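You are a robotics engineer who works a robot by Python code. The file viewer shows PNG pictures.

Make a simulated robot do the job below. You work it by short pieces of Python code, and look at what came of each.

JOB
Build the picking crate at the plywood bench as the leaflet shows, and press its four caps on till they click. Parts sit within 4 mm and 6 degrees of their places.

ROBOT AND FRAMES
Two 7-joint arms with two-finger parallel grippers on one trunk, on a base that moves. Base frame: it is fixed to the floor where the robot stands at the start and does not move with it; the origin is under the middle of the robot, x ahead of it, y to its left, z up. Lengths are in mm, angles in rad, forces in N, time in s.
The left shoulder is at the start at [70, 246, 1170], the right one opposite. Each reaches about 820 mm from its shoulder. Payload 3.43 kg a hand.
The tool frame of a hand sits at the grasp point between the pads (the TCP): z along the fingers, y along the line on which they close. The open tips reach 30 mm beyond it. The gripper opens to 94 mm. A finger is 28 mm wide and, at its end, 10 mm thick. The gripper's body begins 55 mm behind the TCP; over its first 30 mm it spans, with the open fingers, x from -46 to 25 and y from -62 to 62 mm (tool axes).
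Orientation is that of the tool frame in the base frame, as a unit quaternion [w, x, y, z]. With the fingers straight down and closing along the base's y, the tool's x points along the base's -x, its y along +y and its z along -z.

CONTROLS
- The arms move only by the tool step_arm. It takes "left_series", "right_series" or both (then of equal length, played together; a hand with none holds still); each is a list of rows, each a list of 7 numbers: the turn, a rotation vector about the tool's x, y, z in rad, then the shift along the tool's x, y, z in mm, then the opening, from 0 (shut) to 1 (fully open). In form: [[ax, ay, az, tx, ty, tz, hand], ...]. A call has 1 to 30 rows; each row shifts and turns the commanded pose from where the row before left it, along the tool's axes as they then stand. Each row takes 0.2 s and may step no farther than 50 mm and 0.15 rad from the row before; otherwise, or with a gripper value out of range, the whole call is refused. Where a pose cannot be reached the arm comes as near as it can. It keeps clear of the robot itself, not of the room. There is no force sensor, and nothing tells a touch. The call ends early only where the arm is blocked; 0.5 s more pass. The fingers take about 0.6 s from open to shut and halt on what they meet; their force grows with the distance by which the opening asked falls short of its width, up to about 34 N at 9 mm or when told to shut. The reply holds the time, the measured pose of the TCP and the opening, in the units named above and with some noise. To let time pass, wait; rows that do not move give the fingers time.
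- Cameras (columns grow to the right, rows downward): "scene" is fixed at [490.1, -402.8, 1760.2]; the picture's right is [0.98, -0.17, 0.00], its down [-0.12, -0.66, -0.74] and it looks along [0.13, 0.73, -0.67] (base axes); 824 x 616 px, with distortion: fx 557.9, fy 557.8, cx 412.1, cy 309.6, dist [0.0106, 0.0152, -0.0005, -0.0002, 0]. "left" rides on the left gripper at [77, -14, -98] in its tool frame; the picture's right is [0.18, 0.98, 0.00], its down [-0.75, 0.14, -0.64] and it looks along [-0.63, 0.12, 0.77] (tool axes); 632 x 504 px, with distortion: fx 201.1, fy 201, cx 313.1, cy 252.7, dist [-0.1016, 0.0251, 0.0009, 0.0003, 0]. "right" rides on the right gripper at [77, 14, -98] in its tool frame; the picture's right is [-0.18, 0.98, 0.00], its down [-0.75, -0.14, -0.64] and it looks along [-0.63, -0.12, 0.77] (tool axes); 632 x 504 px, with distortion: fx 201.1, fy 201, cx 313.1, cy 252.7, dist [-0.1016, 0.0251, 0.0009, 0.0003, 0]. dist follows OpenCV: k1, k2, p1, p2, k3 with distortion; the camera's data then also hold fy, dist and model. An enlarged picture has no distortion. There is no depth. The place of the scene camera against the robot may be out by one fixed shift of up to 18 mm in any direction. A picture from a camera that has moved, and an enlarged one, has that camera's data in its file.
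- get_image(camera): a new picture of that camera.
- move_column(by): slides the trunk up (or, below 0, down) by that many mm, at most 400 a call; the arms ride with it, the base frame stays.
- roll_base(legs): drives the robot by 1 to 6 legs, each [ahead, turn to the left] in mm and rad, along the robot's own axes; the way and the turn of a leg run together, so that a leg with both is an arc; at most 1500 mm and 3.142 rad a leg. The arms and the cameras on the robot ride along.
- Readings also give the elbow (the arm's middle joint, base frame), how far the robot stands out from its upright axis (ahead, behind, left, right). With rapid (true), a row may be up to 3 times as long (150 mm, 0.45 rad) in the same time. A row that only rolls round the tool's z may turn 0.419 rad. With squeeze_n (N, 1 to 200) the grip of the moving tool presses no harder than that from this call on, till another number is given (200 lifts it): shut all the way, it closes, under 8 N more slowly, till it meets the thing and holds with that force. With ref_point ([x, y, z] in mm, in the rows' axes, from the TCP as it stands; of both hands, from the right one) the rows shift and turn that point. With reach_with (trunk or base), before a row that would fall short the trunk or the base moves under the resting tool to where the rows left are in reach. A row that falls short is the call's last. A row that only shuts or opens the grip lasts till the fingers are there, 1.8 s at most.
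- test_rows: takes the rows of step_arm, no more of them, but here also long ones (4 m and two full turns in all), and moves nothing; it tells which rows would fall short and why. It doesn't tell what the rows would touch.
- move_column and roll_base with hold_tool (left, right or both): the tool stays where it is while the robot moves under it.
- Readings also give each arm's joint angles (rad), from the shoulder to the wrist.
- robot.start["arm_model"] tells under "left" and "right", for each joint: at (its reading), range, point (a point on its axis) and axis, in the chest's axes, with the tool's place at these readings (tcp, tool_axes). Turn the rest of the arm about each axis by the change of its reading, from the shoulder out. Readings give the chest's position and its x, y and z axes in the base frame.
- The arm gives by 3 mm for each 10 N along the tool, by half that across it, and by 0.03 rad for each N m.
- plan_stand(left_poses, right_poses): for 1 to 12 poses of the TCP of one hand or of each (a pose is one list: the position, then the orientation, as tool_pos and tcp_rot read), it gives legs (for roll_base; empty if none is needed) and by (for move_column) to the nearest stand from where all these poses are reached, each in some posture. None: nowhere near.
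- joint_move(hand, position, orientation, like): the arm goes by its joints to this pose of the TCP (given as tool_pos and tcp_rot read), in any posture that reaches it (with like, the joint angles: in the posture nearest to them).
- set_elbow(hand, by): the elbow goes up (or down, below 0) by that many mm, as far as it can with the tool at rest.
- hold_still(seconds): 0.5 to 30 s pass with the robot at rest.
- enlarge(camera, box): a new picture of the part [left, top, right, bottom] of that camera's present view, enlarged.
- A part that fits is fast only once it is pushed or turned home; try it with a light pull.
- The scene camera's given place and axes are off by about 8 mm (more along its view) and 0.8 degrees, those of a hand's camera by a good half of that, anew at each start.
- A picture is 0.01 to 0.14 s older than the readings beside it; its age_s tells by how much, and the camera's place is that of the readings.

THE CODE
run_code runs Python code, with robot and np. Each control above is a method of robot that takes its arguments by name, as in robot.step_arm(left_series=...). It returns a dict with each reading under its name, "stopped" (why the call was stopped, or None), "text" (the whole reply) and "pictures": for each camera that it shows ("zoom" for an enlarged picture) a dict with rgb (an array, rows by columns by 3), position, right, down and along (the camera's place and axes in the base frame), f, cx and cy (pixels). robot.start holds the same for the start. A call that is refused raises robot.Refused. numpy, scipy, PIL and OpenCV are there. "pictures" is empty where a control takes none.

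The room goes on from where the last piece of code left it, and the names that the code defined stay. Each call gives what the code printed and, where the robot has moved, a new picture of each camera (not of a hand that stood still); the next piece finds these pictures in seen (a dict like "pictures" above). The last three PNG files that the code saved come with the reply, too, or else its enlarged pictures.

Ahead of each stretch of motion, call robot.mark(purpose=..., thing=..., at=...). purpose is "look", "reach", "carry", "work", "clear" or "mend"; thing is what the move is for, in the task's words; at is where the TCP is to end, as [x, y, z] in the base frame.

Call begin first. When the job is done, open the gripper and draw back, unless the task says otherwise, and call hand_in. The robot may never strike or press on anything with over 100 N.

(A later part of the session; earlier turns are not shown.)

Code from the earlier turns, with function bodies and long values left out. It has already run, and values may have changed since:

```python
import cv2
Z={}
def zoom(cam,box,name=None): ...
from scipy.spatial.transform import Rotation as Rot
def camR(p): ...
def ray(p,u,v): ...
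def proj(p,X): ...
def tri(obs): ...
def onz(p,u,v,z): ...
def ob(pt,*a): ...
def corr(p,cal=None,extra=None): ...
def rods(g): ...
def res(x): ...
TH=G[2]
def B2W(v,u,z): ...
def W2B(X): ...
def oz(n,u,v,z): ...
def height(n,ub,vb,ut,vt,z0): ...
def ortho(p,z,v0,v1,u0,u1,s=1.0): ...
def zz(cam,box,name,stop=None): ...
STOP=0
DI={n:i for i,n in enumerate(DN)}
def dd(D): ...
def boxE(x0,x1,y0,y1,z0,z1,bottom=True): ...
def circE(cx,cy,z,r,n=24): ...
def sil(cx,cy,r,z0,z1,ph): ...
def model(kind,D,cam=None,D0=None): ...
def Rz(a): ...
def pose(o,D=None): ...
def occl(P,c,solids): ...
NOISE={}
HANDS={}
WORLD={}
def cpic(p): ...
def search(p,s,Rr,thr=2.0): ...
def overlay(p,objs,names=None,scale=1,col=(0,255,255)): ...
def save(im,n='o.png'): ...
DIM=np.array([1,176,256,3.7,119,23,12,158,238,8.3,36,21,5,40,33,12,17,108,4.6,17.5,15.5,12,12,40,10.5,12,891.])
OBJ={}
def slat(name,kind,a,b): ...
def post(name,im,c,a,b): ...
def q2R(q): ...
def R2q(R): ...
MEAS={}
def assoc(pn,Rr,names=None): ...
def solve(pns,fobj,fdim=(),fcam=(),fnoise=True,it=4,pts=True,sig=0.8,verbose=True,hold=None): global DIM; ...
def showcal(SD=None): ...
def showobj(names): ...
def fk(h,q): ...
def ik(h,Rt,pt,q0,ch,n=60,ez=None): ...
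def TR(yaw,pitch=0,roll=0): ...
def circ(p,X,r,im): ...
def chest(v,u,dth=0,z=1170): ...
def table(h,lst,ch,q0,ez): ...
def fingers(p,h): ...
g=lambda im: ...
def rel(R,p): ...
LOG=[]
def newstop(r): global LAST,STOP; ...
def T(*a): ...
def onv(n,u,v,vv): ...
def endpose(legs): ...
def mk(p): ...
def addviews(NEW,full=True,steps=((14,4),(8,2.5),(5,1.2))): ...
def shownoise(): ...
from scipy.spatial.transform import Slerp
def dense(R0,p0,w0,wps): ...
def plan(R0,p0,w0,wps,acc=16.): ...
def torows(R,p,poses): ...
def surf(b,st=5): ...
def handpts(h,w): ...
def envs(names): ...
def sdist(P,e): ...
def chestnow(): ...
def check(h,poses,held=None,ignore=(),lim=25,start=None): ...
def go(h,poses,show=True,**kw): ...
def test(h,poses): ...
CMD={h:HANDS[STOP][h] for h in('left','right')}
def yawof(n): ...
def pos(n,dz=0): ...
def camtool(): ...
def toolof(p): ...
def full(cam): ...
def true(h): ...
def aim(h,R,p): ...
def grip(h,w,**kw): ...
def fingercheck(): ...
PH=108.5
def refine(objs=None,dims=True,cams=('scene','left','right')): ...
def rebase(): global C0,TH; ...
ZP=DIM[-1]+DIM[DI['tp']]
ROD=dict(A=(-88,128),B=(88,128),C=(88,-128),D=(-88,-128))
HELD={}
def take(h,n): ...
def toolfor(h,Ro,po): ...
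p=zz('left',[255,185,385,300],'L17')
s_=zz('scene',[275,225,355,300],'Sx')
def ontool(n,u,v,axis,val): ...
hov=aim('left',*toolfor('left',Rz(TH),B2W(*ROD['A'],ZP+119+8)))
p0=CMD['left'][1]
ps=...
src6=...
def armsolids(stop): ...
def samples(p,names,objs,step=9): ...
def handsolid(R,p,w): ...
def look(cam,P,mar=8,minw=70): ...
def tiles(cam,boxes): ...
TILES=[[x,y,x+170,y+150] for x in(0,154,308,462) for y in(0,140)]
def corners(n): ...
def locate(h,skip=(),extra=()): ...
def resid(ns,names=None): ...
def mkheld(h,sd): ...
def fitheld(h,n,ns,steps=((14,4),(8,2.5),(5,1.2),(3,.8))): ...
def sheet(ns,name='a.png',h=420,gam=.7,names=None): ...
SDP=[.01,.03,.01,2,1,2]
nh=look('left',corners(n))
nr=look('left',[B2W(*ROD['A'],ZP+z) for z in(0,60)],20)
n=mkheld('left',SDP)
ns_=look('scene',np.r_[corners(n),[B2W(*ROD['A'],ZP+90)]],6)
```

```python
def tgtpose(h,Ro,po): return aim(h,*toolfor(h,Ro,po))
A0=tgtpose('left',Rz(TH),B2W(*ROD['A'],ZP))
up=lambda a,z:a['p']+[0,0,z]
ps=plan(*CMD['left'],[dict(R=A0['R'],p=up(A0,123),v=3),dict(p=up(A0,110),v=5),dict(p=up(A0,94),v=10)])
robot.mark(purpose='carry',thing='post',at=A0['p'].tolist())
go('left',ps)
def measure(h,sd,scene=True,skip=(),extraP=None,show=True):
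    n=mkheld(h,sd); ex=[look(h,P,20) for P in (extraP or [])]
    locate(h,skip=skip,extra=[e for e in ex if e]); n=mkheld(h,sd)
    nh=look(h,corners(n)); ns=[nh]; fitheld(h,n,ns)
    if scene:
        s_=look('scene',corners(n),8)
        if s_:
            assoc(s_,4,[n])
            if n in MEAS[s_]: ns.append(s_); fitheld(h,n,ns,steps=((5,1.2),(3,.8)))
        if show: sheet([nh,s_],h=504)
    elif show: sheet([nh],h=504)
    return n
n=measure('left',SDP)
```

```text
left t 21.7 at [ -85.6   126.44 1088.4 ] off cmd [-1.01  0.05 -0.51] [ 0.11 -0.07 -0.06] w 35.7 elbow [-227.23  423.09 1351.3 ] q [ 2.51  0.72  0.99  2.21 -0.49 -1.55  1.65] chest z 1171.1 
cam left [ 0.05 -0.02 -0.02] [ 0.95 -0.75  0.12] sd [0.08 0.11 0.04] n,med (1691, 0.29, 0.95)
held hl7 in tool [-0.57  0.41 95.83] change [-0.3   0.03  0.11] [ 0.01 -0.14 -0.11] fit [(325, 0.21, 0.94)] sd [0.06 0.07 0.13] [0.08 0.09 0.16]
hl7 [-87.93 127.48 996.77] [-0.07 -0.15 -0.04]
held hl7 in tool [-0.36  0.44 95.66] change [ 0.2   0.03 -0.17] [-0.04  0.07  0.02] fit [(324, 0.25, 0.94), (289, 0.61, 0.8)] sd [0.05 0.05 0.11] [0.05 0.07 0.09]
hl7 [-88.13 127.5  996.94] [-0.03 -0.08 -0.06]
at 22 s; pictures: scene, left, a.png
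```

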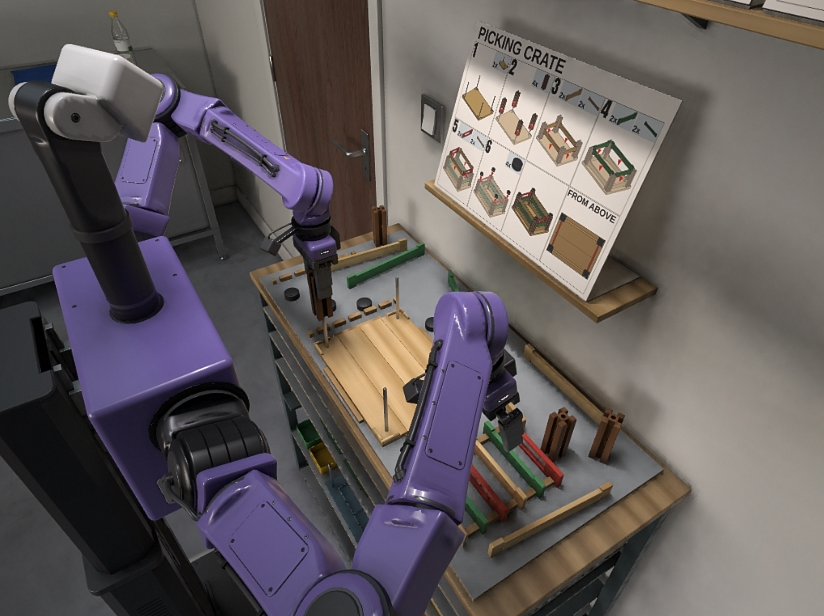

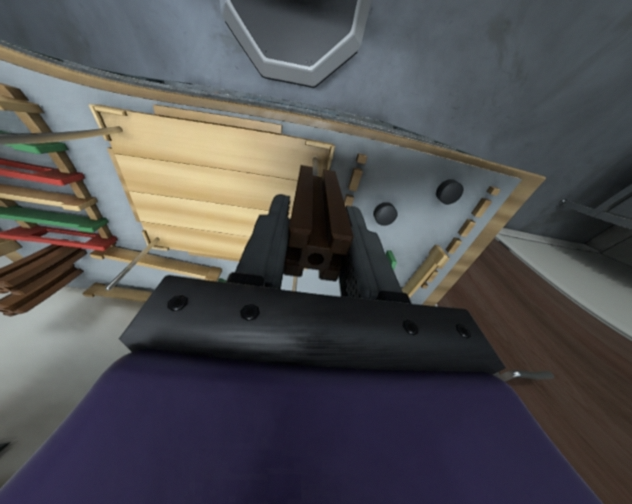

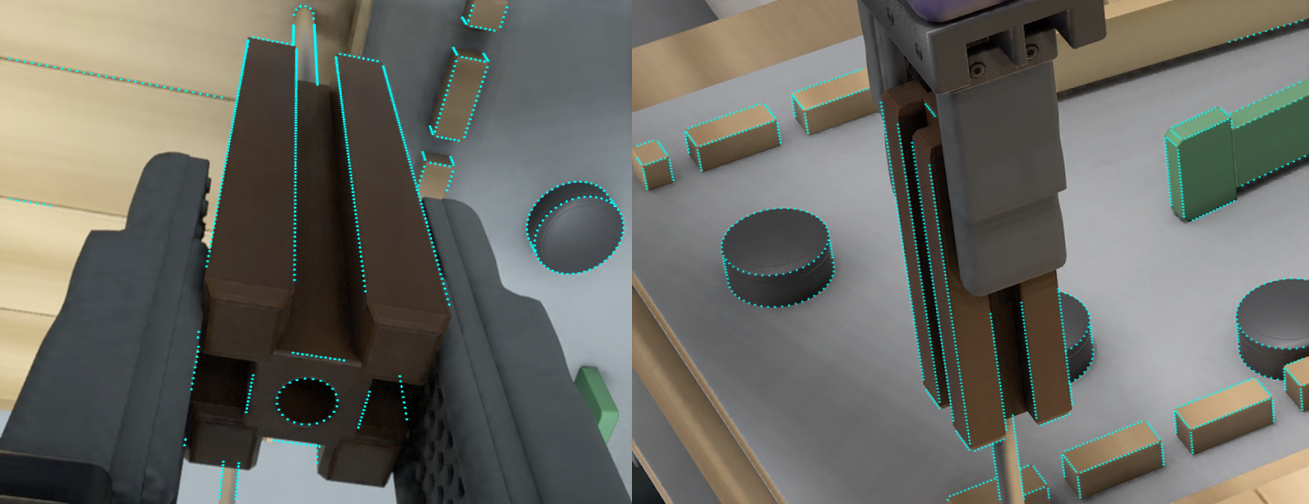

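```python
A0=tgtpose('left',Rz(TH),B2W(*ROD['A'],ZP))
ps=plan(*CMD['left'],[dict(R=A0['R'],p=up(A0,12),v=22),dict(p=up(A0,-0.7),v=6)])
go('left',ps)
n=measure('left',SDP); print(ZP)
```

```text
left t 23.5 at [-86.03 127.26 996.3 ] off cmd [-1.7   0.42  2.64] [ 0.05 -0.26 -0.11] w 35.7 elbow [-190.13  416.86 1319.4 ] q [ 2.32  0.69  0.9   2.28 -0.83 -1.32  1.67] chest z 1172.7 
cam left [ 0.08 -0.05  0.07] [ 0.69 -0.8   0.56] sd [0.08 0.12 0.04] n,med (671, 0.33, 0.88)
held hl8 in tool [ 0.01  0.24 96.45] change [ 0.37 -0.2   0.8 ] [0.17 0.41 0.  ] fit [(298, 0.28, 0.95)] sd [0.06 0.06 0.15] [0.08 0.09 0.17]
hl8 [-88.15 127.41 902.28] [-0.12  0.18 -0.05]
held hl8 in tool [ 0.03  0.19 96.41] change [ 0.02 -0.04 -0.05] [ 0.01 -0.01  0.15] fit [(299, 0.31, 0.94), (290, 0.3, 0.97)] sd [0.04 0.04 0.11] [0.05 0.07 0.08]
hl8 [-88.17 127.36 902.32] [-0.14  0.18 -0.2 ]
902.3862428320961
at 24 s; pictures: scene, left, a.png
```

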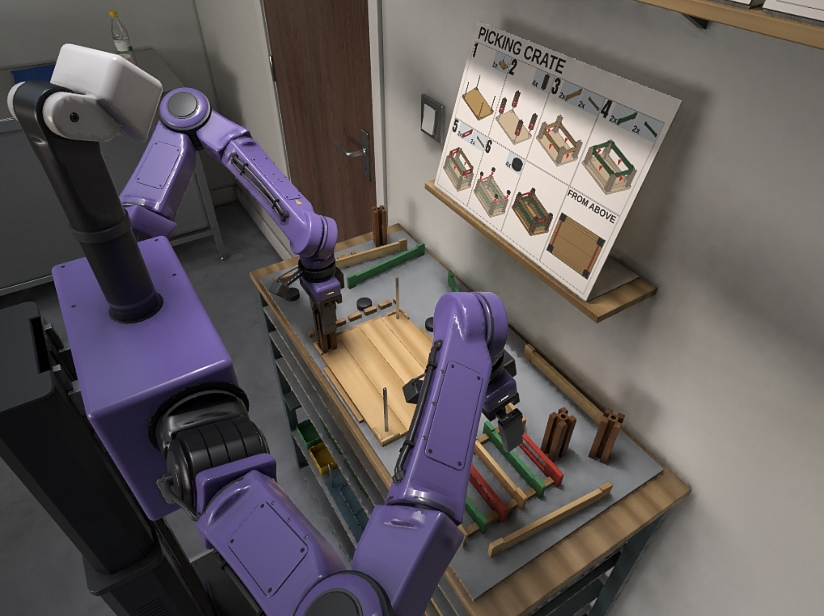

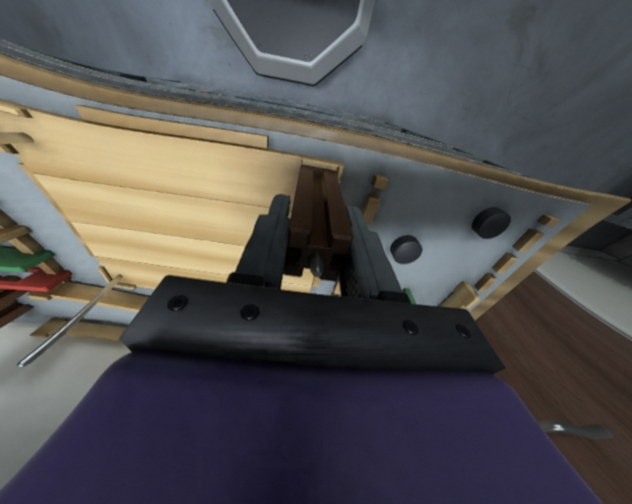

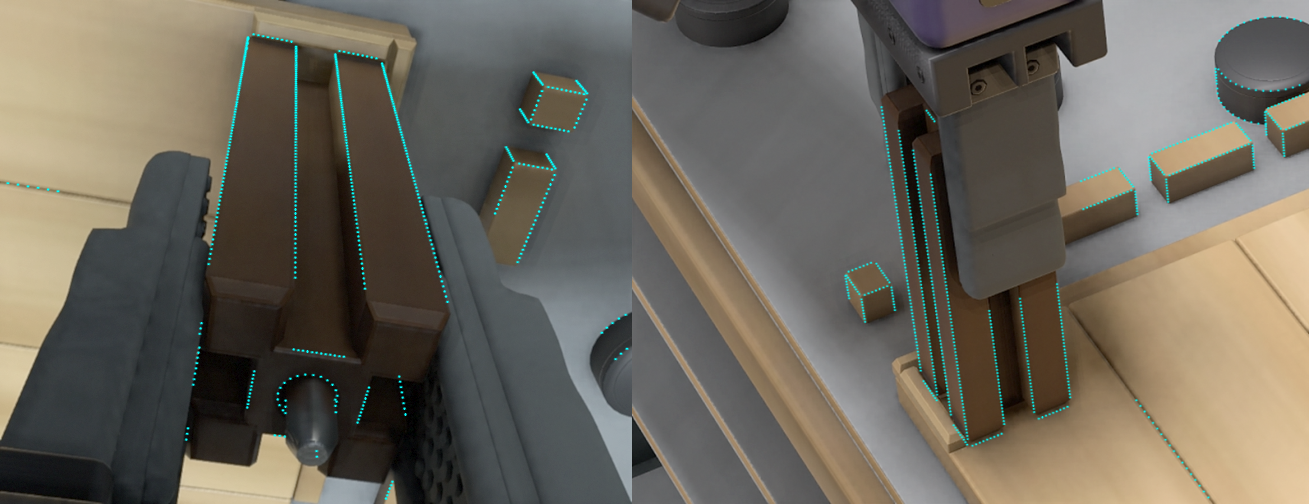

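```python
def settle(h,n,name,dz):
    o=OBJ[n]; e=Rot.from_matrix(o['R']).as_euler('xyz'); OBJ[name]=dict(kind=o['kind'],q=np.array([o['p'][0],o['p'][1],e[2]]),dz=dz); PEND.append((h,name))
PEND=[]
def released(h):
    WORLD[STOP]=[k for k in WORLD[STOP] if not k.startswith('h'+h[0])]+[nm for hh,nm in PEND if hh==h]; PEND[:]=[x_ for x_ in PEND if x_[0]!=h]; HELD.pop(h,None)
TP=DIM[DI['tp']]
settle('left',n,'PA',TP)
a=aim('left',TR(yawof('P2')+180,-12),pos('P2',PH-10)); p0=CMD['left'][1]
ps=plan(CMD['left'][0],p0,56,[dict(p=p0+[0,0,85],b=25),dict(R=a['R'],p=a['p']+[0,0,70]-Rz(TH)@[35,12,0],b=50,w=60),dict(p=a['p'],v=25)])
check('left',ps); test('left',ps)
robot.mark(purpose='clear',thing='post',at=(p0+[0,0,85]).tolist())
grip('left',56); released('left')
robot.mark(purpose='reach',thing='post',at=a['p'].tolist())
go('left',ps)
def pregrip(h,n,want,show=True):
    ns=locate(h,extra=[look(h,corners(n))]); Rt,pt=true(h)
    print('true-want in tool',Rt.T@(pt-want[1]),np.degrees(Rot.from_matrix(want[0].T@Rt).as_rotvec()),resid(ns,[n]))
    if show: sheet([ns[-1]],h=504)
    return ns
ns=pregrip('left','P2',(TR(yawof('P2')+180,-12),pos('P2',PH-10)))
```

```text
left 17 rows; ik err 0.0 q end [ 1.83  0.78  1.04  0.96 -0.77 -1.42  0.21] | near: [(-0.1, 'finger', 'P2', 14), (23.3, 'finger', 'plate', 1)]
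test: every row is in reach
left t 24.3 at [-85.65 127.97 992.9 ] off cmd [-1.31  1.13 -0.76] [ 0.17 -0.28 -0.12] w 55.8 elbow [-189.96  414.86 1321.4 ] q [ 2.32  0.69  0.89  2.28 -0.84 -1.31  1.68] chest z 1173.2 
left t 28.3 at [ 208.82  430.49 1014.9 ] off cmd [-2.19  7.81 30.95] [ 1.54 -1.15  0.76] w 60.5 elbow [-169.64  442.43 1234.6 ] q [ 1.94  0.8   0.98  1.01 -0.76 -1.45  0.24] chest z 1170.6 STOPPED t: 28.3
left_tool_pos: [633.2, 851.3, 1014.9]
left_tcp_rot: [0.108, -0.051, 0.993, 0.02]
left_gripper_width: 60.5
left_joint angles: [1.936, 0.798, 0.976, 1.009, -0.757, -1.447, 0.241]
left_elbow: [276.7, 723.7, 1234.6]
right_tool_pos: [692.9, 70.0, 1130.1]
right_tcp_rot: [0.128, -0.177, 0.976, 0.024]
right_gripper_width: 93.8
right_joint angles: [2.882, 1.36, 0.651, 2.183, -0.742, -1.904, 1.365]
right_elbow: [482.0, -237.2, 1240.0]
left joints allow a turn about the tool's z of: [3.316, -3.316]
trunk travel left (down, up): [-752.0, 88.0]
robot x, y, heading: [181.9, 212.3, 0.385]
stands out: [691.0, 272.0, 512.0, 599.0]
chest position: [181.4, 213.7, 1170.6]
chest axes: [[0.9276, 0.3735, -0.0002], [-0.3735, 0.9276, -0.0002], [0.0001, 0.0003, 1.0]]
stopped in row 17 (left hand): the arm was blocked; the commanded pose is now the measured one
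Traceback (most recent call last):
  File "code39", line 15, in <module>
    go('left',ps)
    ~~^^^^^^^^^^^
RuntimeError: stopped: stopped in row 17 (left hand): the arm was blocked; the commanded pose is now the measured one
at 28 s; pictures: scene, left
```

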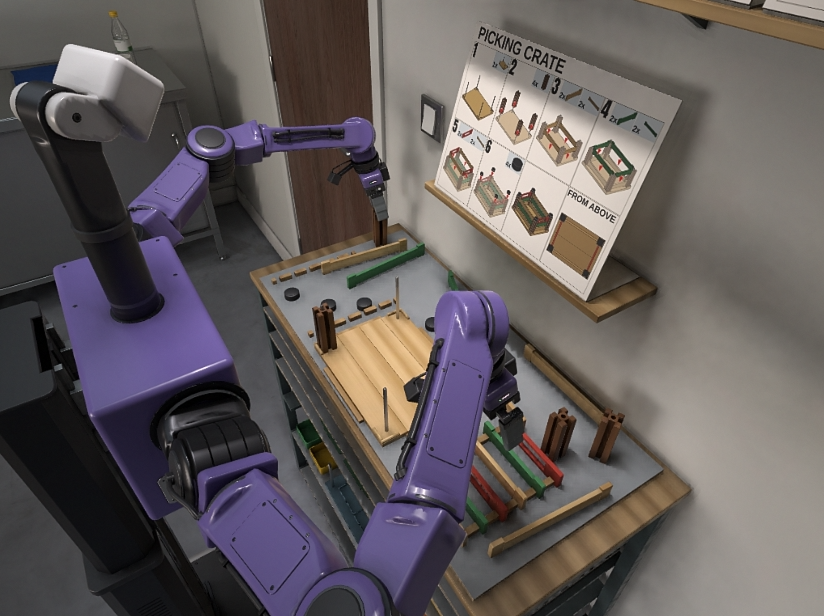

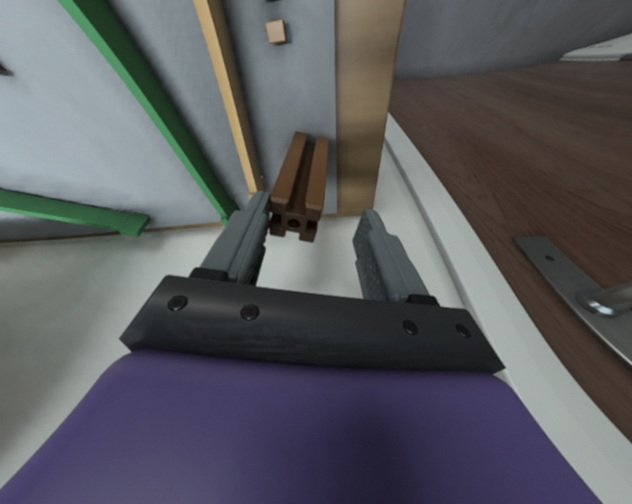

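```python
CMD['left']=(HANDS[STOP]['left'][0],HANDS[STOP]['left'][1],60)
locate('left',skip=['P2'])
nh=look('left',corners('P2'),25); s_=look('scene',corners('P2'),12)
sheet([nh,s_],h=504)
Rt,pt=true('left'); print(W2B(pt),'post top in tool',Rt.T@(pos('P2',PH)-pt))
```

```text
cam left [0.02 0.   0.07] [-1.68  0.97 -2.58] sd [0.12 0.19 0.15] n,med (642, 0.14, 0.96)
[ 205.21  430.   1019.26] post top in tool [ 0.43 -6.51 20.44]
at 29 s; pictures: a.png
```

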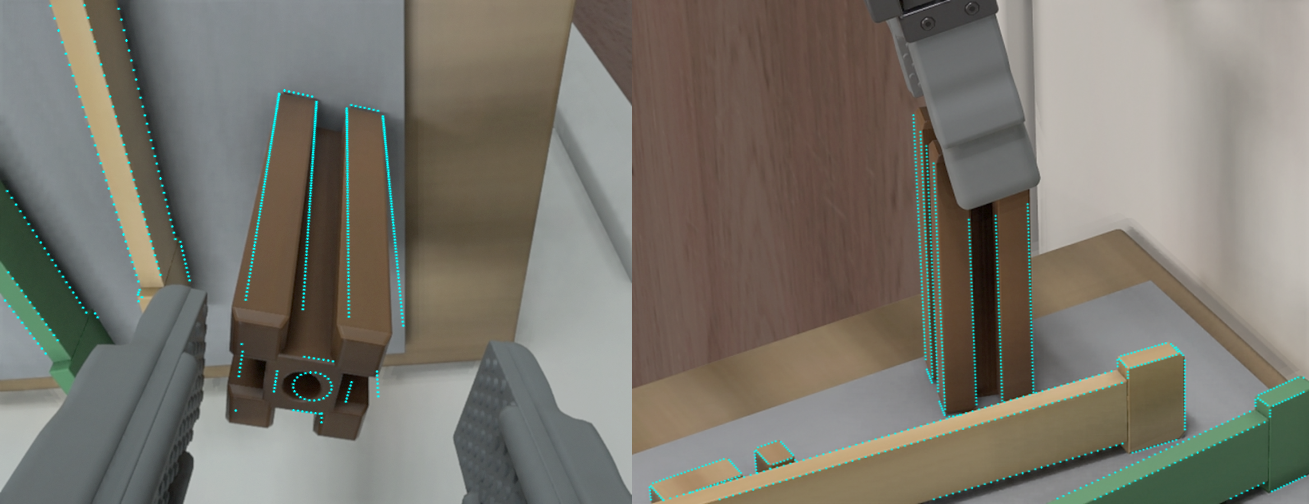

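```python
r=robot.hold_still(seconds=1.0); newstop(r); print(W2B(r['left_tool_pos']),W2B(CMD['left'][1]))
locate('left',skip=['P2'])
R,t=pose(OBJ['P2']); OBJ['hx']=dict(kind='post',R=R.copy(),p=t.copy()); WORLD[STOP].remove('P2'); WORLD[STOP].append('hx')
nh=look('left',corners('hx'),25); s_=look('scene',corners('hx'),12)
for Rr,sg in((16,4),(8,2.5),(5,1.2),(3,.8)):
    for k in(nh,s_): assoc(k,Rr,['hx'])
    solve([nh,s_],['hx'],fnoise=False,sig=sg,verbose=False)
showobj(['P2','hx']); print(resid([nh]),resid([s_]))
sheet([nh,s_],h=504)
```

```text
[ 207.71  429.85 1017.  ] [ 208.82  430.49 1014.9 ]
cam left [ 0.05 -0.07  0.05] [-1.13  0.58  0.36] sd [0.12 0.18 0.15] n,med (643, 0.17, 0.97)
P2 [207.55 423.28 890.52] [  0.     0.   -16.38]
hx [207.55 423.52 890.77] [  0.06  -0.1  -15.72]
(236, 0.12, 0.97) (262, 0.33, 0.93)
at 30 s; pictures: scene, right, left, a.png
```

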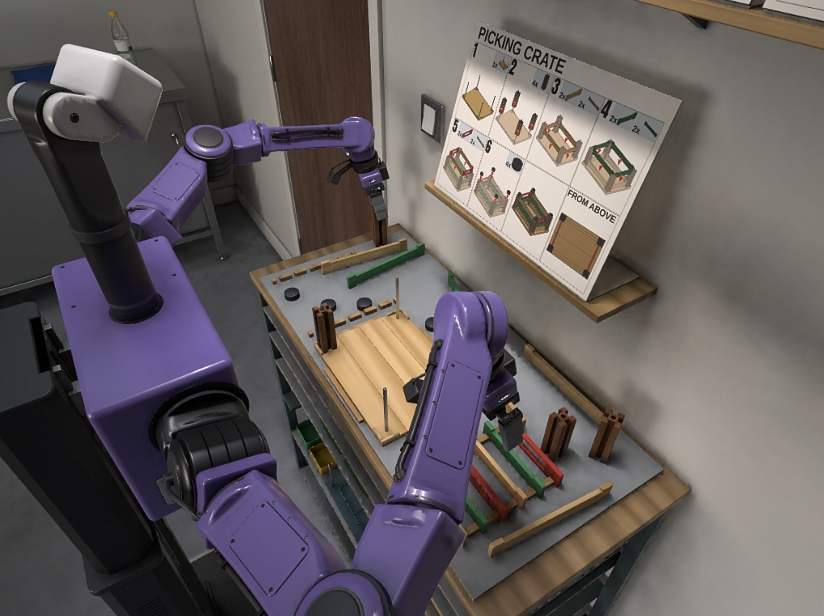

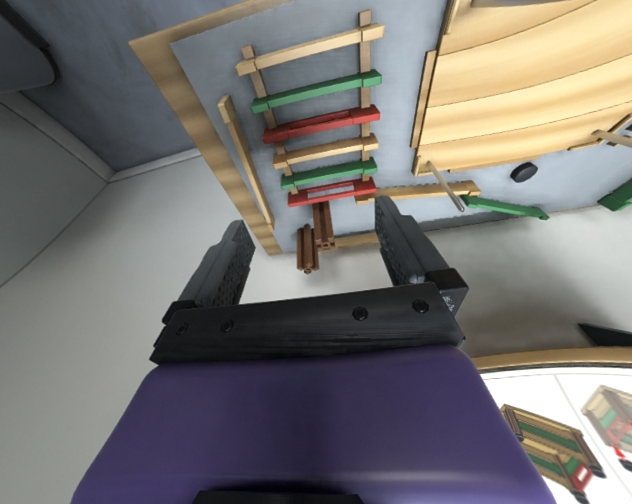

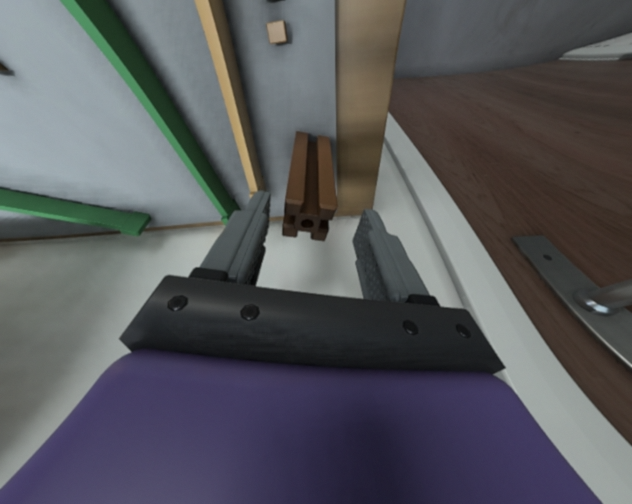

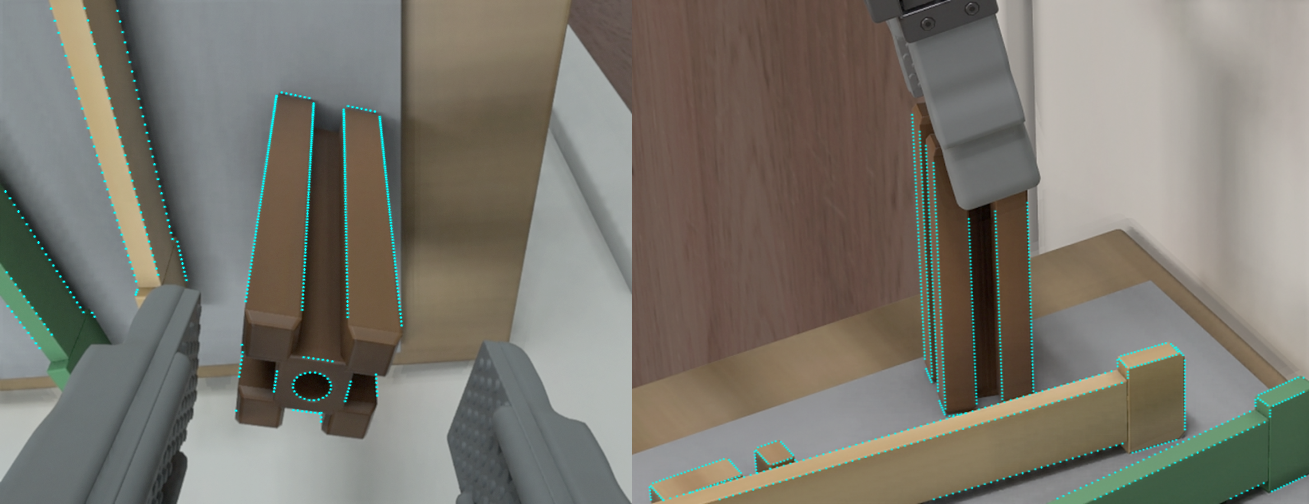

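```python
OBJ['P2b']=dict(kind='post',q=np.array([OBJ['hx']['p'][0],OBJ['hx']['p'][1],TH+np.radians(-15.72)])); WORLD[STOP].remove('hx'); WORLD[STOP].append('P2b')
src7=r'''
def lagged(R0,p0,w0,poses,tau=0.75):
    out=[]; R,p,w=R0,p0.copy(),w0; seq=[(R0,p0,w0)]+list(poses)+[poses[-1]]*3
    for (Ra,pa,wa),(Rb,pb,wb) in zip(seq[:-1],seq[1:]):
        for j in range(1,5):
            Rt=Ra@Rot.from_rotvec(Rot.from_matrix(Ra.T@Rb).as_rotvec()*j/4).as_matrix(); k=1-np.exp(-.25/tau)
            p=p+k*(pa+(pb-pa)*j/4-p); R=R@Rot.from_rotvec(k*Rot.from_matrix(R.T@Rt).as_rotvec()).as_matrix(); w=w+k*(wb-w)
        out.append((R,p,w))
    return out
def check(h,poses,held=None,ignore=(),lim=25,w0=None,ok={},need=8):
    E=envs([n for n in WORLD[STOP] if n not in ignore and not n.startswith('h')]); best={}
    oh='left' if h=='right' else 'right'; Ro,po,wo=HANDS[STOP][oh]; E['other']=(Ro,po,[(-50,108,-64,64,-245,30)])
    for i,s in enumerate(armsolids(STOP)):
        if (i>=2)==(oh=='right'): E['otherarm%d'%i]=s[:3]
    Rt,pt=true(h); dR=Rt@CMD[h][0].T; dp=pt-CMD[h][1]
    st0=(Rt,pt,CMD[h][2] if w0 is None else w0); poses=[(dR@R,p+dp,w) for R,p,w in poses]; ch=chestnow(); worst=0
    if held is not None:
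        kind,Rh,ph=held; _,Bx,Cy=model(kind,DIM); Bx=Bx+[(-c[2],c[2],-c[2],c[2],c[3],c[4]) for c in Cy]; HP=np.concatenate([surf(b,5) for b in Bx])@Rh.T+ph
    for pi,path in enumerate((poses,lagged(*st0,poses))):
        R0,p0,_=st0; seq=[]; q=np.array(LAST[h+'_joint angles']); row=0
        for R,p,w in path:
            k=int(max(np.linalg.norm(p-p0)/10,np.linalg.norm(Rot.from_matrix(R0.T@R).as_rotvec())/.05))+1; sl=Slerp([0,1],Rot.from_matrix([R0,R]))
            seq+=[(sl((j+1)/k).as_matrix(),p0+(p-p0)*(j+1)/k,w,j==k-1) for j in range(k)]; R0,p0=R,p
        for R,p,w,last in seq:
            parts={k:(v@R.T+p,r) for k,(v,r) in handpts(h,LAST[h+'_gripper_width'] if held is not None else w).items()}
            if held is not None: parts['held']=(HP@R.T+p,0)
            if last and pi==0:
                q,e,P=ik(h,R,p,q,ch,n=15); worst=max(worst,e); qe=q; parts['forearm']=(np.linspace(P[3],P[5],10),48)
            for k,(P,r) in parts.items():
                c=P.mean(0)[None]; rad=np.linalg.norm(P-c,axis=1).max()
                for n,e in E.items():
                    if sdist(c,e)-rad-r>lim: continue
                    d=sdist(P,e)-r
                    if d<best.get((k,n),(lim,))[0]: best[(k,n)]=(round(float(d),1),row)
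            row+=last
    near=sorted([(v[0],k[0],k[1],v[1]) for k,v in best.items()])
    print(h,len(poses),'rows; ik err %.1f'%worst,'q end',qe,'| near:',near[:12])
    bad=[b for b in near if b[0]<ok.get((b[1],b[2]),need)]
    if bad or worst>2: raise RuntimeError('too near: %s ik %.1f'%(bad,worst))
'''
open('lib7.py','w').write(src7); exec(src7)
want=(TR(yawof('P2b')+180,-12),pos('P2b',PH-10)); a=aim('left',*want)
ps=plan(*CMD['left'],[dict(R=a['R'],p=up(a,24),b=5,v=10),dict(p=a['p'],v=12)])
check('left',ps,ok={('finger','P2b'):5})
robot.mark(purpose='mend',thing='post',at=a['p'].tolist())
go('left',ps)
ns=pregrip('left','P2b',want)
```

```text
left 4 rows; ik err 0.0 q end [ 1.88  0.78  0.98  0.99 -0.74 -1.4   0.21] | near: [(10.4, 'finger', 'P2b', 0)]
left t 31.1 at [210.47 423.5  986.6 ] off cmd [-1.93 -1.5   3.1 ] [ 0.08 -0.45 -0.29] w 60.0 elbow [-161.77  436.21 1219.7 ] q [ 1.87  0.77  0.97  0.97 -0.73 -1.4   0.19] chest z 1171.6 
Traceback (most recent call last):
  File "code42", line 49, in <module>
    ns=pregrip('left','P2b',want)
       ^^^^^^^
NameError: name 'pregrip' is not defined
at 31 s; pictures: scene, left
```

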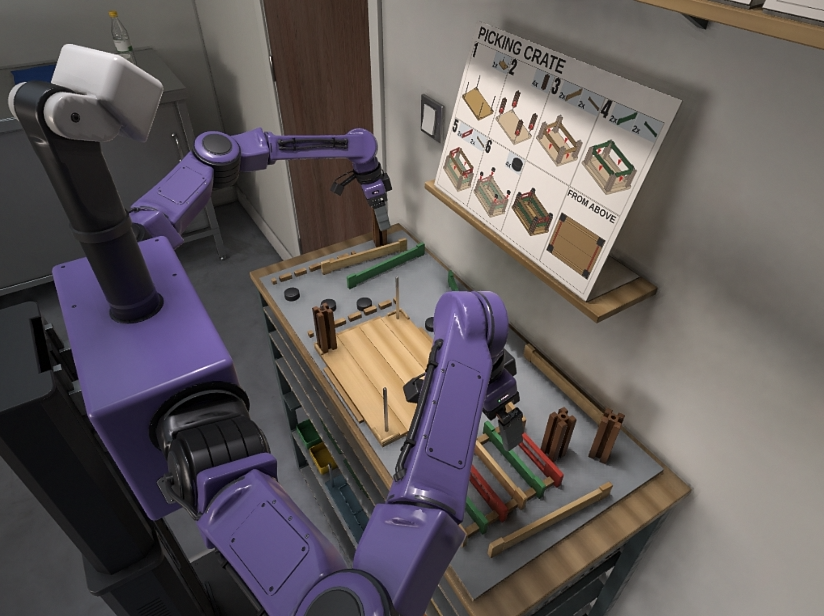

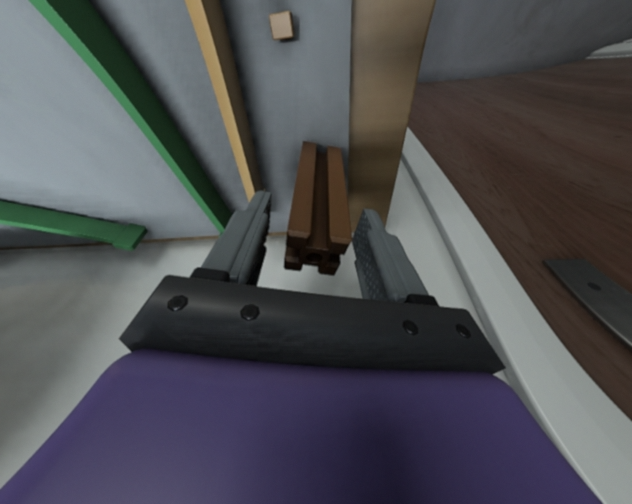

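```python
def pregrip(h,n,want,show=True):
    ns=locate(h,extra=[look(h,corners(n))]); Rt,pt=true(h)
    e=Rt.T@(pt-want[1]); print('true-want in tool',e,np.degrees(Rot.from_matrix(want[0].T@Rt).as_rotvec()),resid(ns,[n]))
    if show: sheet([ns[-1]],h=504)
    return e
e=pregrip('left','P2b',want,False); assert abs(e[1])<2.5 and abs(e[0])<3
CMD['left']=(HANDS[STOP]['left'][0],HANDS[STOP]['left'][1],60)
take('left','P2b'); hov=tgtpose('left',Rz(TH),B2W(*ROD['B'],ZP+119+8))
p0=CMD['left'][1]
ps=plan(CMD['left'][0],p0,0,[dict(p=p0+[0,0,110],b=60),dict(R=hov['R'],p=up(hov,24)+Rz(TH)@[5,50,0],b=40),dict(p=hov['p'],v=25)])
check('left',ps,HELD['left'],ignore=['P2b'],ok={('held','mat'):-1,('held','plate'):4})
robot.mark(purpose='reach',thing='post',at=p0.tolist())
w=grip('left',0); assert 30<w<38,w
robot.mark(purpose='carry',thing='post',at=up(hov,-127).tolist())
go('left',ps); WORLD[STOP].remove('P2b')
n=measure('left',SDP,extraP=[[B2W(*ROD['B'],ZP+z) for z in(0,60)]])
```

```text
cam left [ 0.05  0.01 -0.05] [0.07 1.12 0.5 ] sd [0.04 0.06 0.08] n,med (1445, 0.22, 0.97)
true-want in tool [-0.76  0.43 -0.27] [ 0.05 -0.06  0.21] (786, 0.22, 0.98)
left 14 rows; ik err 0.0 q end [ 2.39  0.49  0.94  1.66 -0.61 -1.49  1.33] | near: [(5.0, 'held', 'mat', 0), (8.0, 'held', 'plate', 13)]
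left t 32.2 at [211.04 424.67 984.7 ] off cmd [ 0.57  1.17 -1.9 ] [-0.15  0.29  0.09] w 35.2 elbow [-158.4   435.75 1221.7 ] q [ 1.86  0.77  0.98  0.95 -0.72 -1.4   0.18] chest z 1171.6 
left t 35.5 at [  93.36  128.92 1124.8 ] off cmd [ 2.53  0.75 -0.67] [-0.01  0.61 -0.06] w 35.2 elbow [-178.91  365.69 1346.6 ] q [ 2.36  0.5   0.97  1.64 -0.62 -1.51  1.33] chest z 1173.0 
cam left [ 0.09 -0.09  0.02] [-0.06  0.94  1.19] sd [0.05 0.1  0.06] n,med (2193, 0.23, 0.95)
held hl14 in tool [20.37 -0.55 95.69] change [-0.96 -0.12 -0.91] [ 0.32 -0.53 -0.15] fit [(295, 0.23, 0.96)] sd [0.07 0.08 0.16] [0.09 0.1  0.15]
hl14 [  90.35  128.02 1030.44] [-0.35 -0.11 -0.07]
held hl14 in tool [20.55 -0.49 95.54] change [ 0.17  0.06 -0.15] [-0.05  0.06  0.01] fit [(295, 0.25, 0.96), (291, 0.68, 0.78)] sd [0.05 0.06 0.13] [0.06 0.08 0.07]
hl14 [  90.15  128.08 1030.56] [-0.3  -0.05 -0.07]
at 36 s; pictures: scene, left, a.png
```

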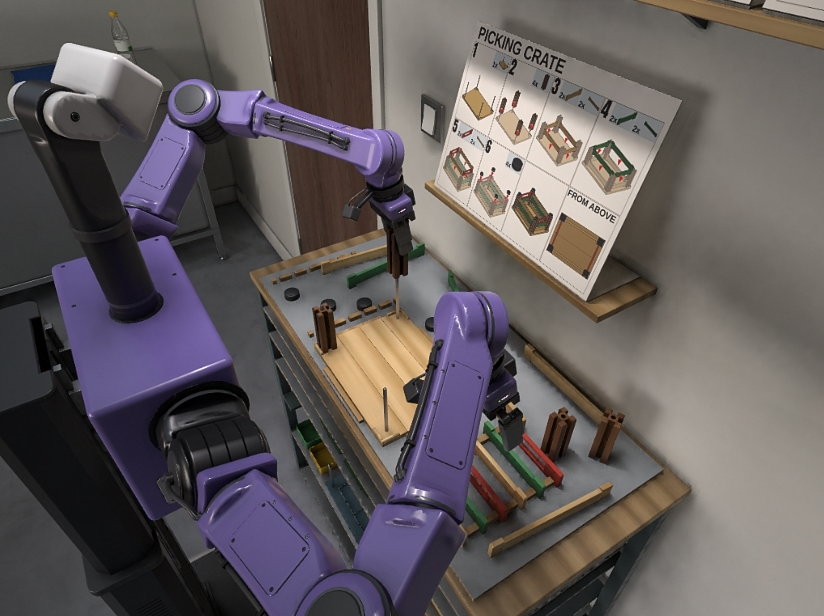

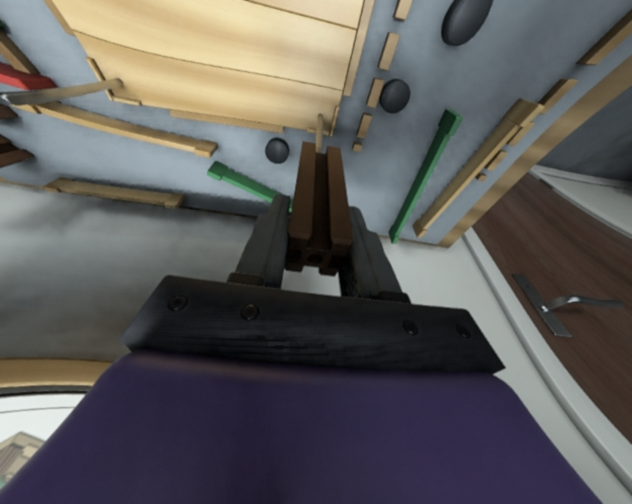

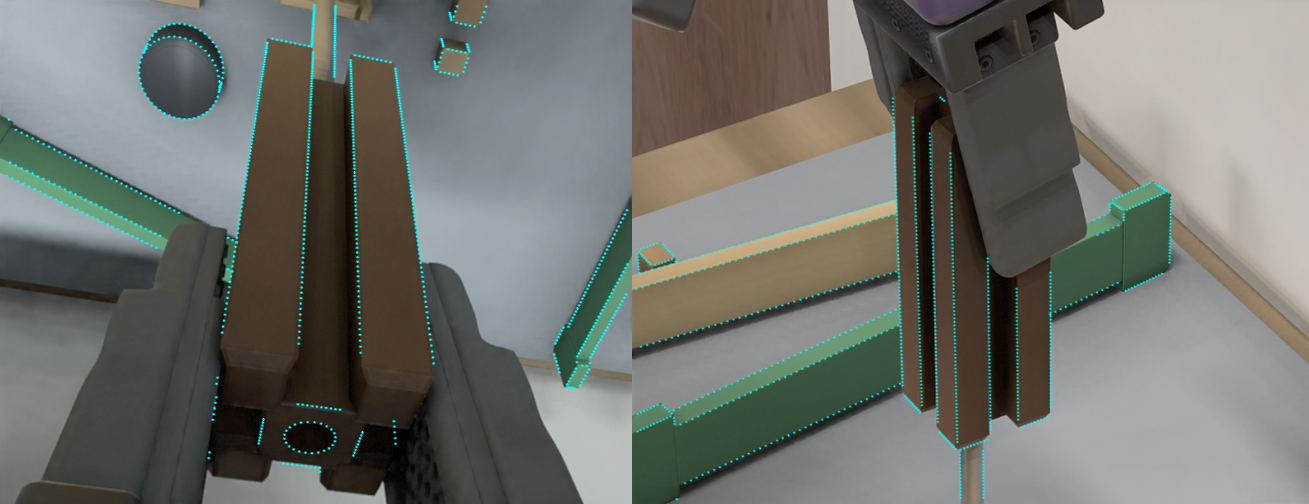

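```python
def sync(h): CMD[h]=true(h)+(CMD[h][2],)
def platecheck(commit=False):
    ns=[k for k in MEAS if Z[k]['stop']==STOP and 'plate' in MEAS[k]]
    for P in ([B2W(*ROD[k],ZP+z) for z in(0,119)] for k in 'ABCD'):
        s_=look('scene',P,8); assoc(s_,4,['plate']); ns.append(s_)
    q0=OBJ['plate']['q'].copy(); sv=dict(NOISE); solve(ns,['plate'],fnoise=False,verbose=False); d=OBJ['plate']['q']-q0
    print('plate shift',Rz(-TH)[:2,:2]@d[:2],np.degrees(d[2]).round(3),resid(ns,['plate']))
    if commit: rebase()
    else: OBJ['plate']['q']=q0
platecheck()
def postdown(h,rod,yaw=0):
    sync(h); A0=tgtpose(h,Rz(TH+np.radians(yaw)),B2W(*ROD[rod],ZP))
    ps=plan(*CMD[h],[dict(R=A0['R'],p=up(A0,123.5),v=3),dict(p=up(A0,110),v=5),dict(p=up(A0,12),v=20),dict(p=up(A0,-0.5),v=6)])
    check(h,ps,HELD[h],ok={('held','plate'):-10})
    robot.mark(purpose='carry',thing='post',at=A0['p'].tolist())
    go(h,ps); return measure(h,SDP)
n=postdown('left','B')
```

```text
plate shift [-0.02 -0.  ] -0.003 (614, 0.28, 0.99)
left 13 rows; ik err 0.0 q end [ 2.18  0.48  0.87  1.75 -0.92 -1.23  1.38] | near: [(-3.4, 'held', 'plate', 15), (11.4, 'held', 'mat', 12), (14.0, 'finger', 'plate', 8)]
left t 38.6 at [ 91.97 128.94 996.8 ] off cmd [ 3.02  0.95 -2.81] [-0.29  0.01  0.46] w 35.2 elbow [-149.51  365.82 1307.6 ] q [ 2.17  0.48  0.87  1.74 -0.93 -1.22  1.38] chest z 1172.5 
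cam left [ 0.16 -0.02  0.04] [-0.61 -0.57 -0.38] sd [0.05 0.07 0.03] n,med (1595, 0.26, 0.9)
held hl15 in tool [21.14 -0.62 95.86] change [ 0.59 -0.13  0.32] [ 0.12  0.43 -0.01] fit [(280, 0.22, 0.95)] sd [0.07 0.09 0.19] [0.1  0.11 0.17]
hl15 [ 87.39 127.31 902.7 ] [-0.25  0.43  0.4 ]
held hl15 in tool [21.36 -0.77 95.91] change [ 0.22 -0.15  0.05] [0.14 0.17 0.34] fit [(281, 0.3, 0.94), (280, 0.41, 0.97)] sd [0.05 0.05 0.13] [0.05 0.08 0.07]
hl15 [ 87.19 127.16 902.61] [-0.32  0.6   0.04]
at 39 s; pictures: scene, left, a.png
```

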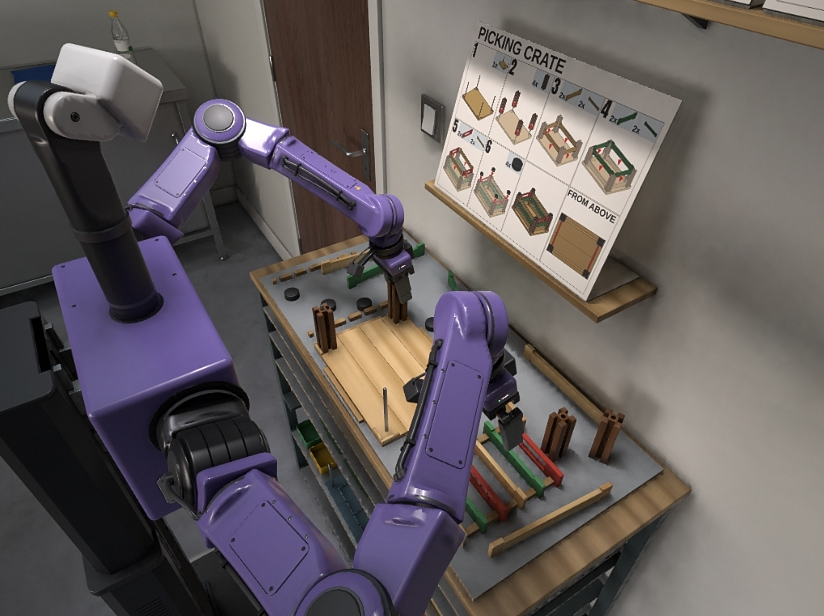

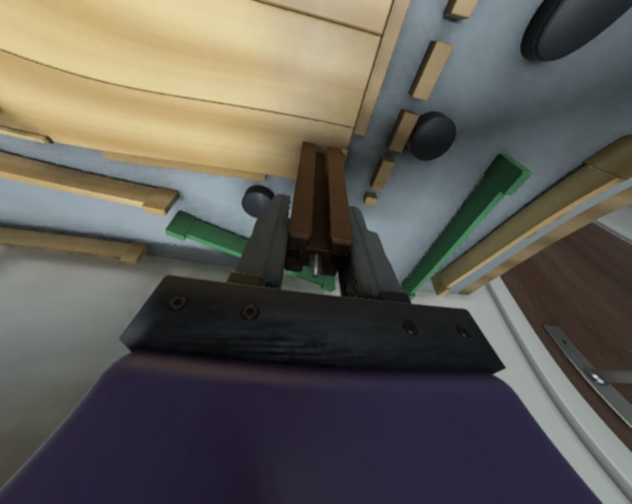

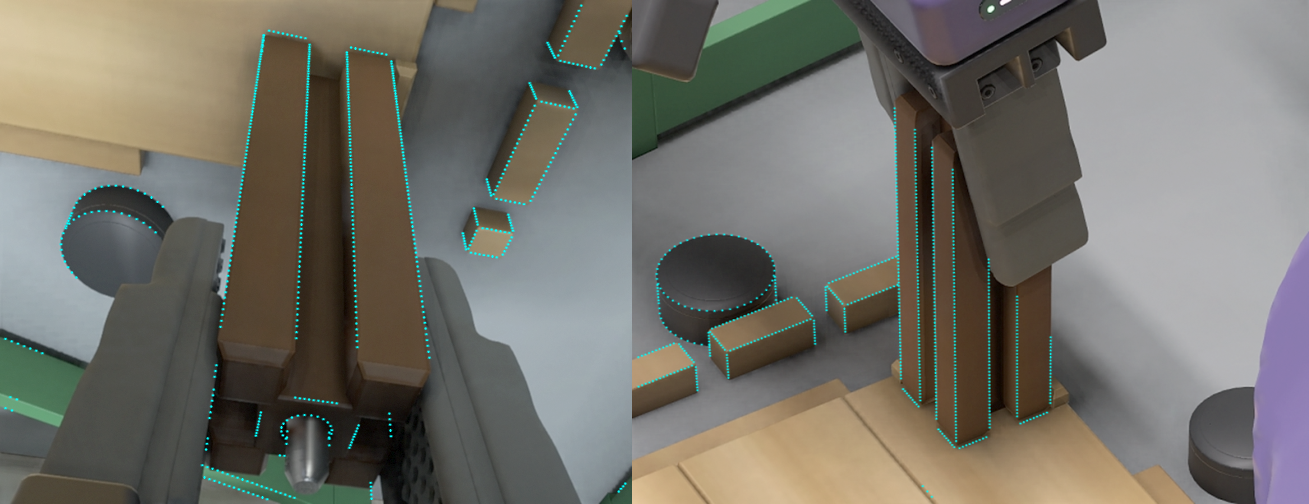

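```python
settle('left',n,'PB',TP); sync('left'); p0=CMD['left'][1]
GZ=45
want=(TR(yawof('L1')+180),pos('L1',GZ))
ps=plan(CMD['left'][0],p0,56,[dict(p=p0+[0,0,62],b=8),dict(p=p0+[0,0,90]+Rz(TH)@[0,15,0],b=25),dict(R=want[0],p=want[1]+[0,0,130]-Rz(TH)@[5,40,0],b=60,w=34),dict(p=want[1]+[0,0,55])])
WORLD[STOP].append('PB'); check('left',ps,w0=56,ok={('finger','PB'):6}); WORLD[STOP].remove('PB')
robot.mark(purpose='clear',thing='post',at=(p0+[0,0,90]).tolist())
grip('left',56); released('left')
robot.mark(purpose='reach',thing='long wooden slat',at=want[1].tolist())
go('left',ps)
locate('right'); sync('right')
want=(TR(yawof('P3')+180,-15),pos('P3',PH-10))
ps=plan(*CMD['right'],[dict(R=want[0],p=want[1]+[0,0,75]+want[0]@[22,0,0],b=45,w=64),dict(p=want[1],v=22)])
check('right',ps)
robot.mark(purpose='reach',thing='post',at=want[1].tolist())
go('right',ps)
e=pregrip('right','P3',want)
```

```text
left 12 rows; ik err 0.0 q end [ 2.05  0.83  0.85  1.33 -0.7  -1.57  0.71] | near: [(10.4, 'finger', 'PB', 2), (17.8, 'finger', 'plate', 3)]
left t 39.2 at [ 92.57 127.19 996.1 ] off cmd [ 3.72 -0.46 -4.76] [-0.17 -0.1   0.06] w 55.7 elbow [-150.99  361.25 1308.5 ] q [ 2.17  0.48  0.87  1.74 -0.93 -1.22  1.38] chest z 1171.7 
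left t 42.3 at [138.52 370.16 987.  ] off cmd [ 3.4  -1.2  -3.52] [-0.21 -0.42 -0.03] w 33.6 elbow [-181.02  448.74 1254.  ] q [ 2.05  0.82  0.84  1.32 -0.7  -1.55  0.7 ] chest z 1169.9 
cam right [ 0.01 -0.01 -0.06] [ 0.2  -1.46 -0.4 ] sd [0.06 0.12 0.05] n,med (2895, 0.25, 0.96)
right 10 rows; ik err 0.0 q end [ 2.18  0.89  0.74  1.61 -1.01 -1.21  0.93] | near: [(16.0, 'finger', 'P3', 7)]
right t 44.8 at [ 150.01 -321.8   985.3 ] off cmd [ 2.05  0.43 -3.72] [0.04 0.05 0.04] w 64.2 elbow [-193.18 -456.06 1258.9 ] q [ 2.13  0.89  0.79  1.58 -1.03 -1.23  0.93] chest z 1172.2 
cam right [-0.02  0.06  0.02] [-0.23 -1.59  0.35] sd [0.04 0.05 0.03] n,med (3115, 0.39, 0.92)
true-want in tool [-0.14 -0.59  0.08] [-0.06  0.1   0.07] (1078, 0.47, 0.89)
at 45 s; pictures: scene, right, left, a.png
```

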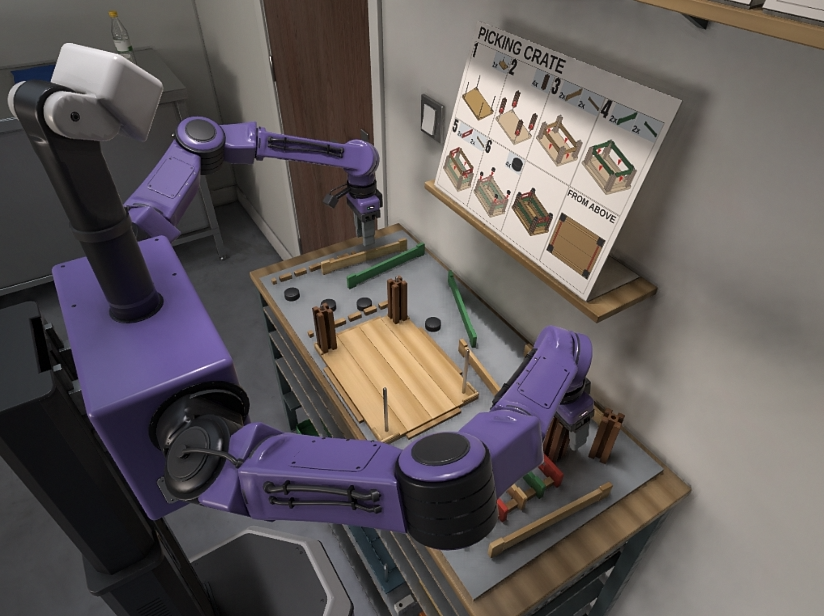

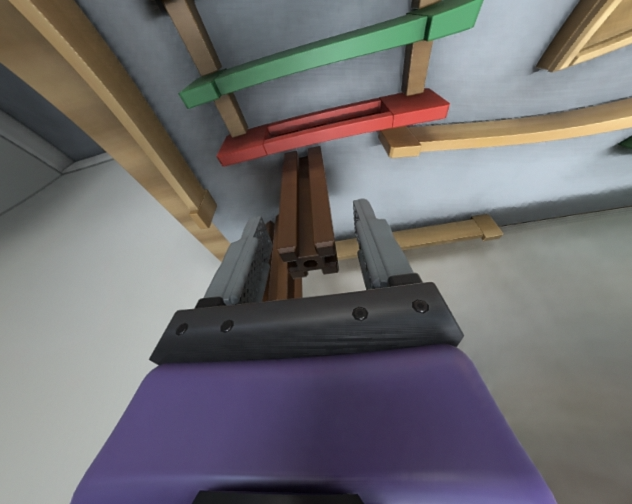

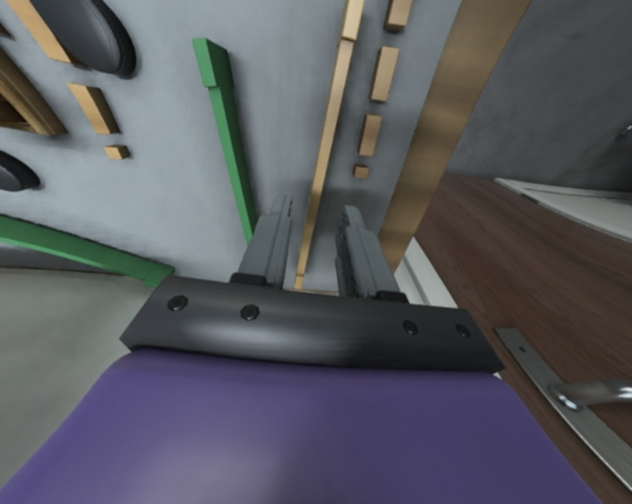

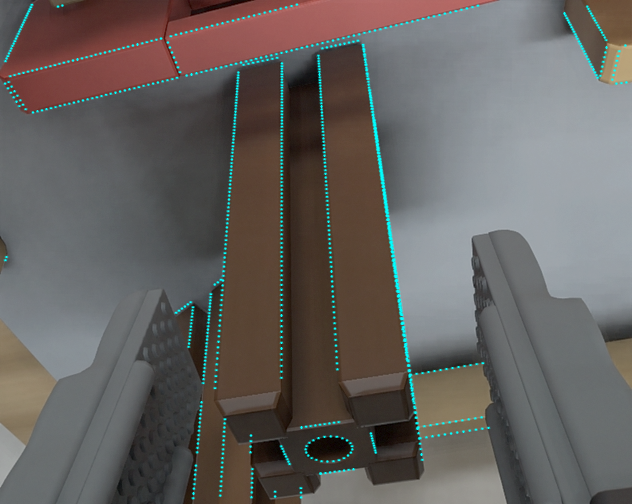

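```python
h='right'; sync(h); take(h,'P3'); hov=tgtpose(h,Rz(TH),B2W(*ROD['C'],ZP+119+8)); p0=CMD[h][1]
ps=plan(CMD[h][0],p0,0,[dict(p=p0+[0,0,40],b=10),dict(p=p0+[0,0,125]+Rz(TH)@[-25,15,0],b=50),dict(R=hov['R'],p=up(hov,24)+Rz(TH)@[0,-50,0],b=40),dict(p=hov['p'],v=25)])
check(h,ps,HELD[h],ignore=['P3'],ok={('held','mat'):-1,('held','plate'):4})
robot.mark(purpose='reach',thing='post',at=p0.tolist())
w=grip(h,0); assert 30<w<38,w
robot.mark(purpose='carry',thing='post',at=up(hov,-127).tolist())
go(h,ps); WORLD[STOP].remove('P3')
n=measure(h,SDP,extraP=[[B2W(*ROD['C'],ZP+z) for z in(0,60)]]); platecheck()
```

```text
right 11 rows; ik err 0.0 q end [ 2.42  0.55  0.93  1.73 -0.69 -1.46  1.37] | near: [(5.1, 'held', 'mat', 0), (8.0, 'held', 'plate', 10), (15.3, 'held', 'S6', 2), (22.5, 'held', 'K4', 0), (23.2, 'body', 'shelf', 2)]
right t 45.6 at [ 150.7 -322.5  985.6] off cmd [ 2.6   0.33 -3.38] [-0.05 -0.05  0.09] w 35.9 elbow [-193.18 -456.06 1258.9 ] q [ 2.13  0.89  0.79  1.58 -1.03 -1.23  0.93] chest z 1172.2 
right t 48.3 at [  90.16 -128.3  1124.4 ] off cmd [ 2.    0.29 -3.45] [ 0.07  0.14 -0.17] w 35.9 elbow [-186.07 -371.7  1353.2 ] q [ 2.41  0.55  0.93  1.73 -0.69 -1.45  1.36] chest z 1172.1 
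cam right [-0.03 -0.09 -0.04] [ 0.87 -0.12 -0.01] sd [0.04 0.07 0.04] n,med (2923, 0.26, 0.96)
held hr20 in tool [24.11  0.23 94.05] change [-1.36 -0.23 -1.06] [-0.29 -0.78 -0.18] fit [(427, 0.43, 0.86)] sd [0.04 0.12 0.13] [0.11 0.06 0.17]
hr20 [  88.55 -128.34 1029.83] [ 0.09 -0.69  0.05]
plate shift [-0.09 -0.11] 0.07 (402, 0.36, 0.97)
at 48 s; pictures: scene, right, a.png
```

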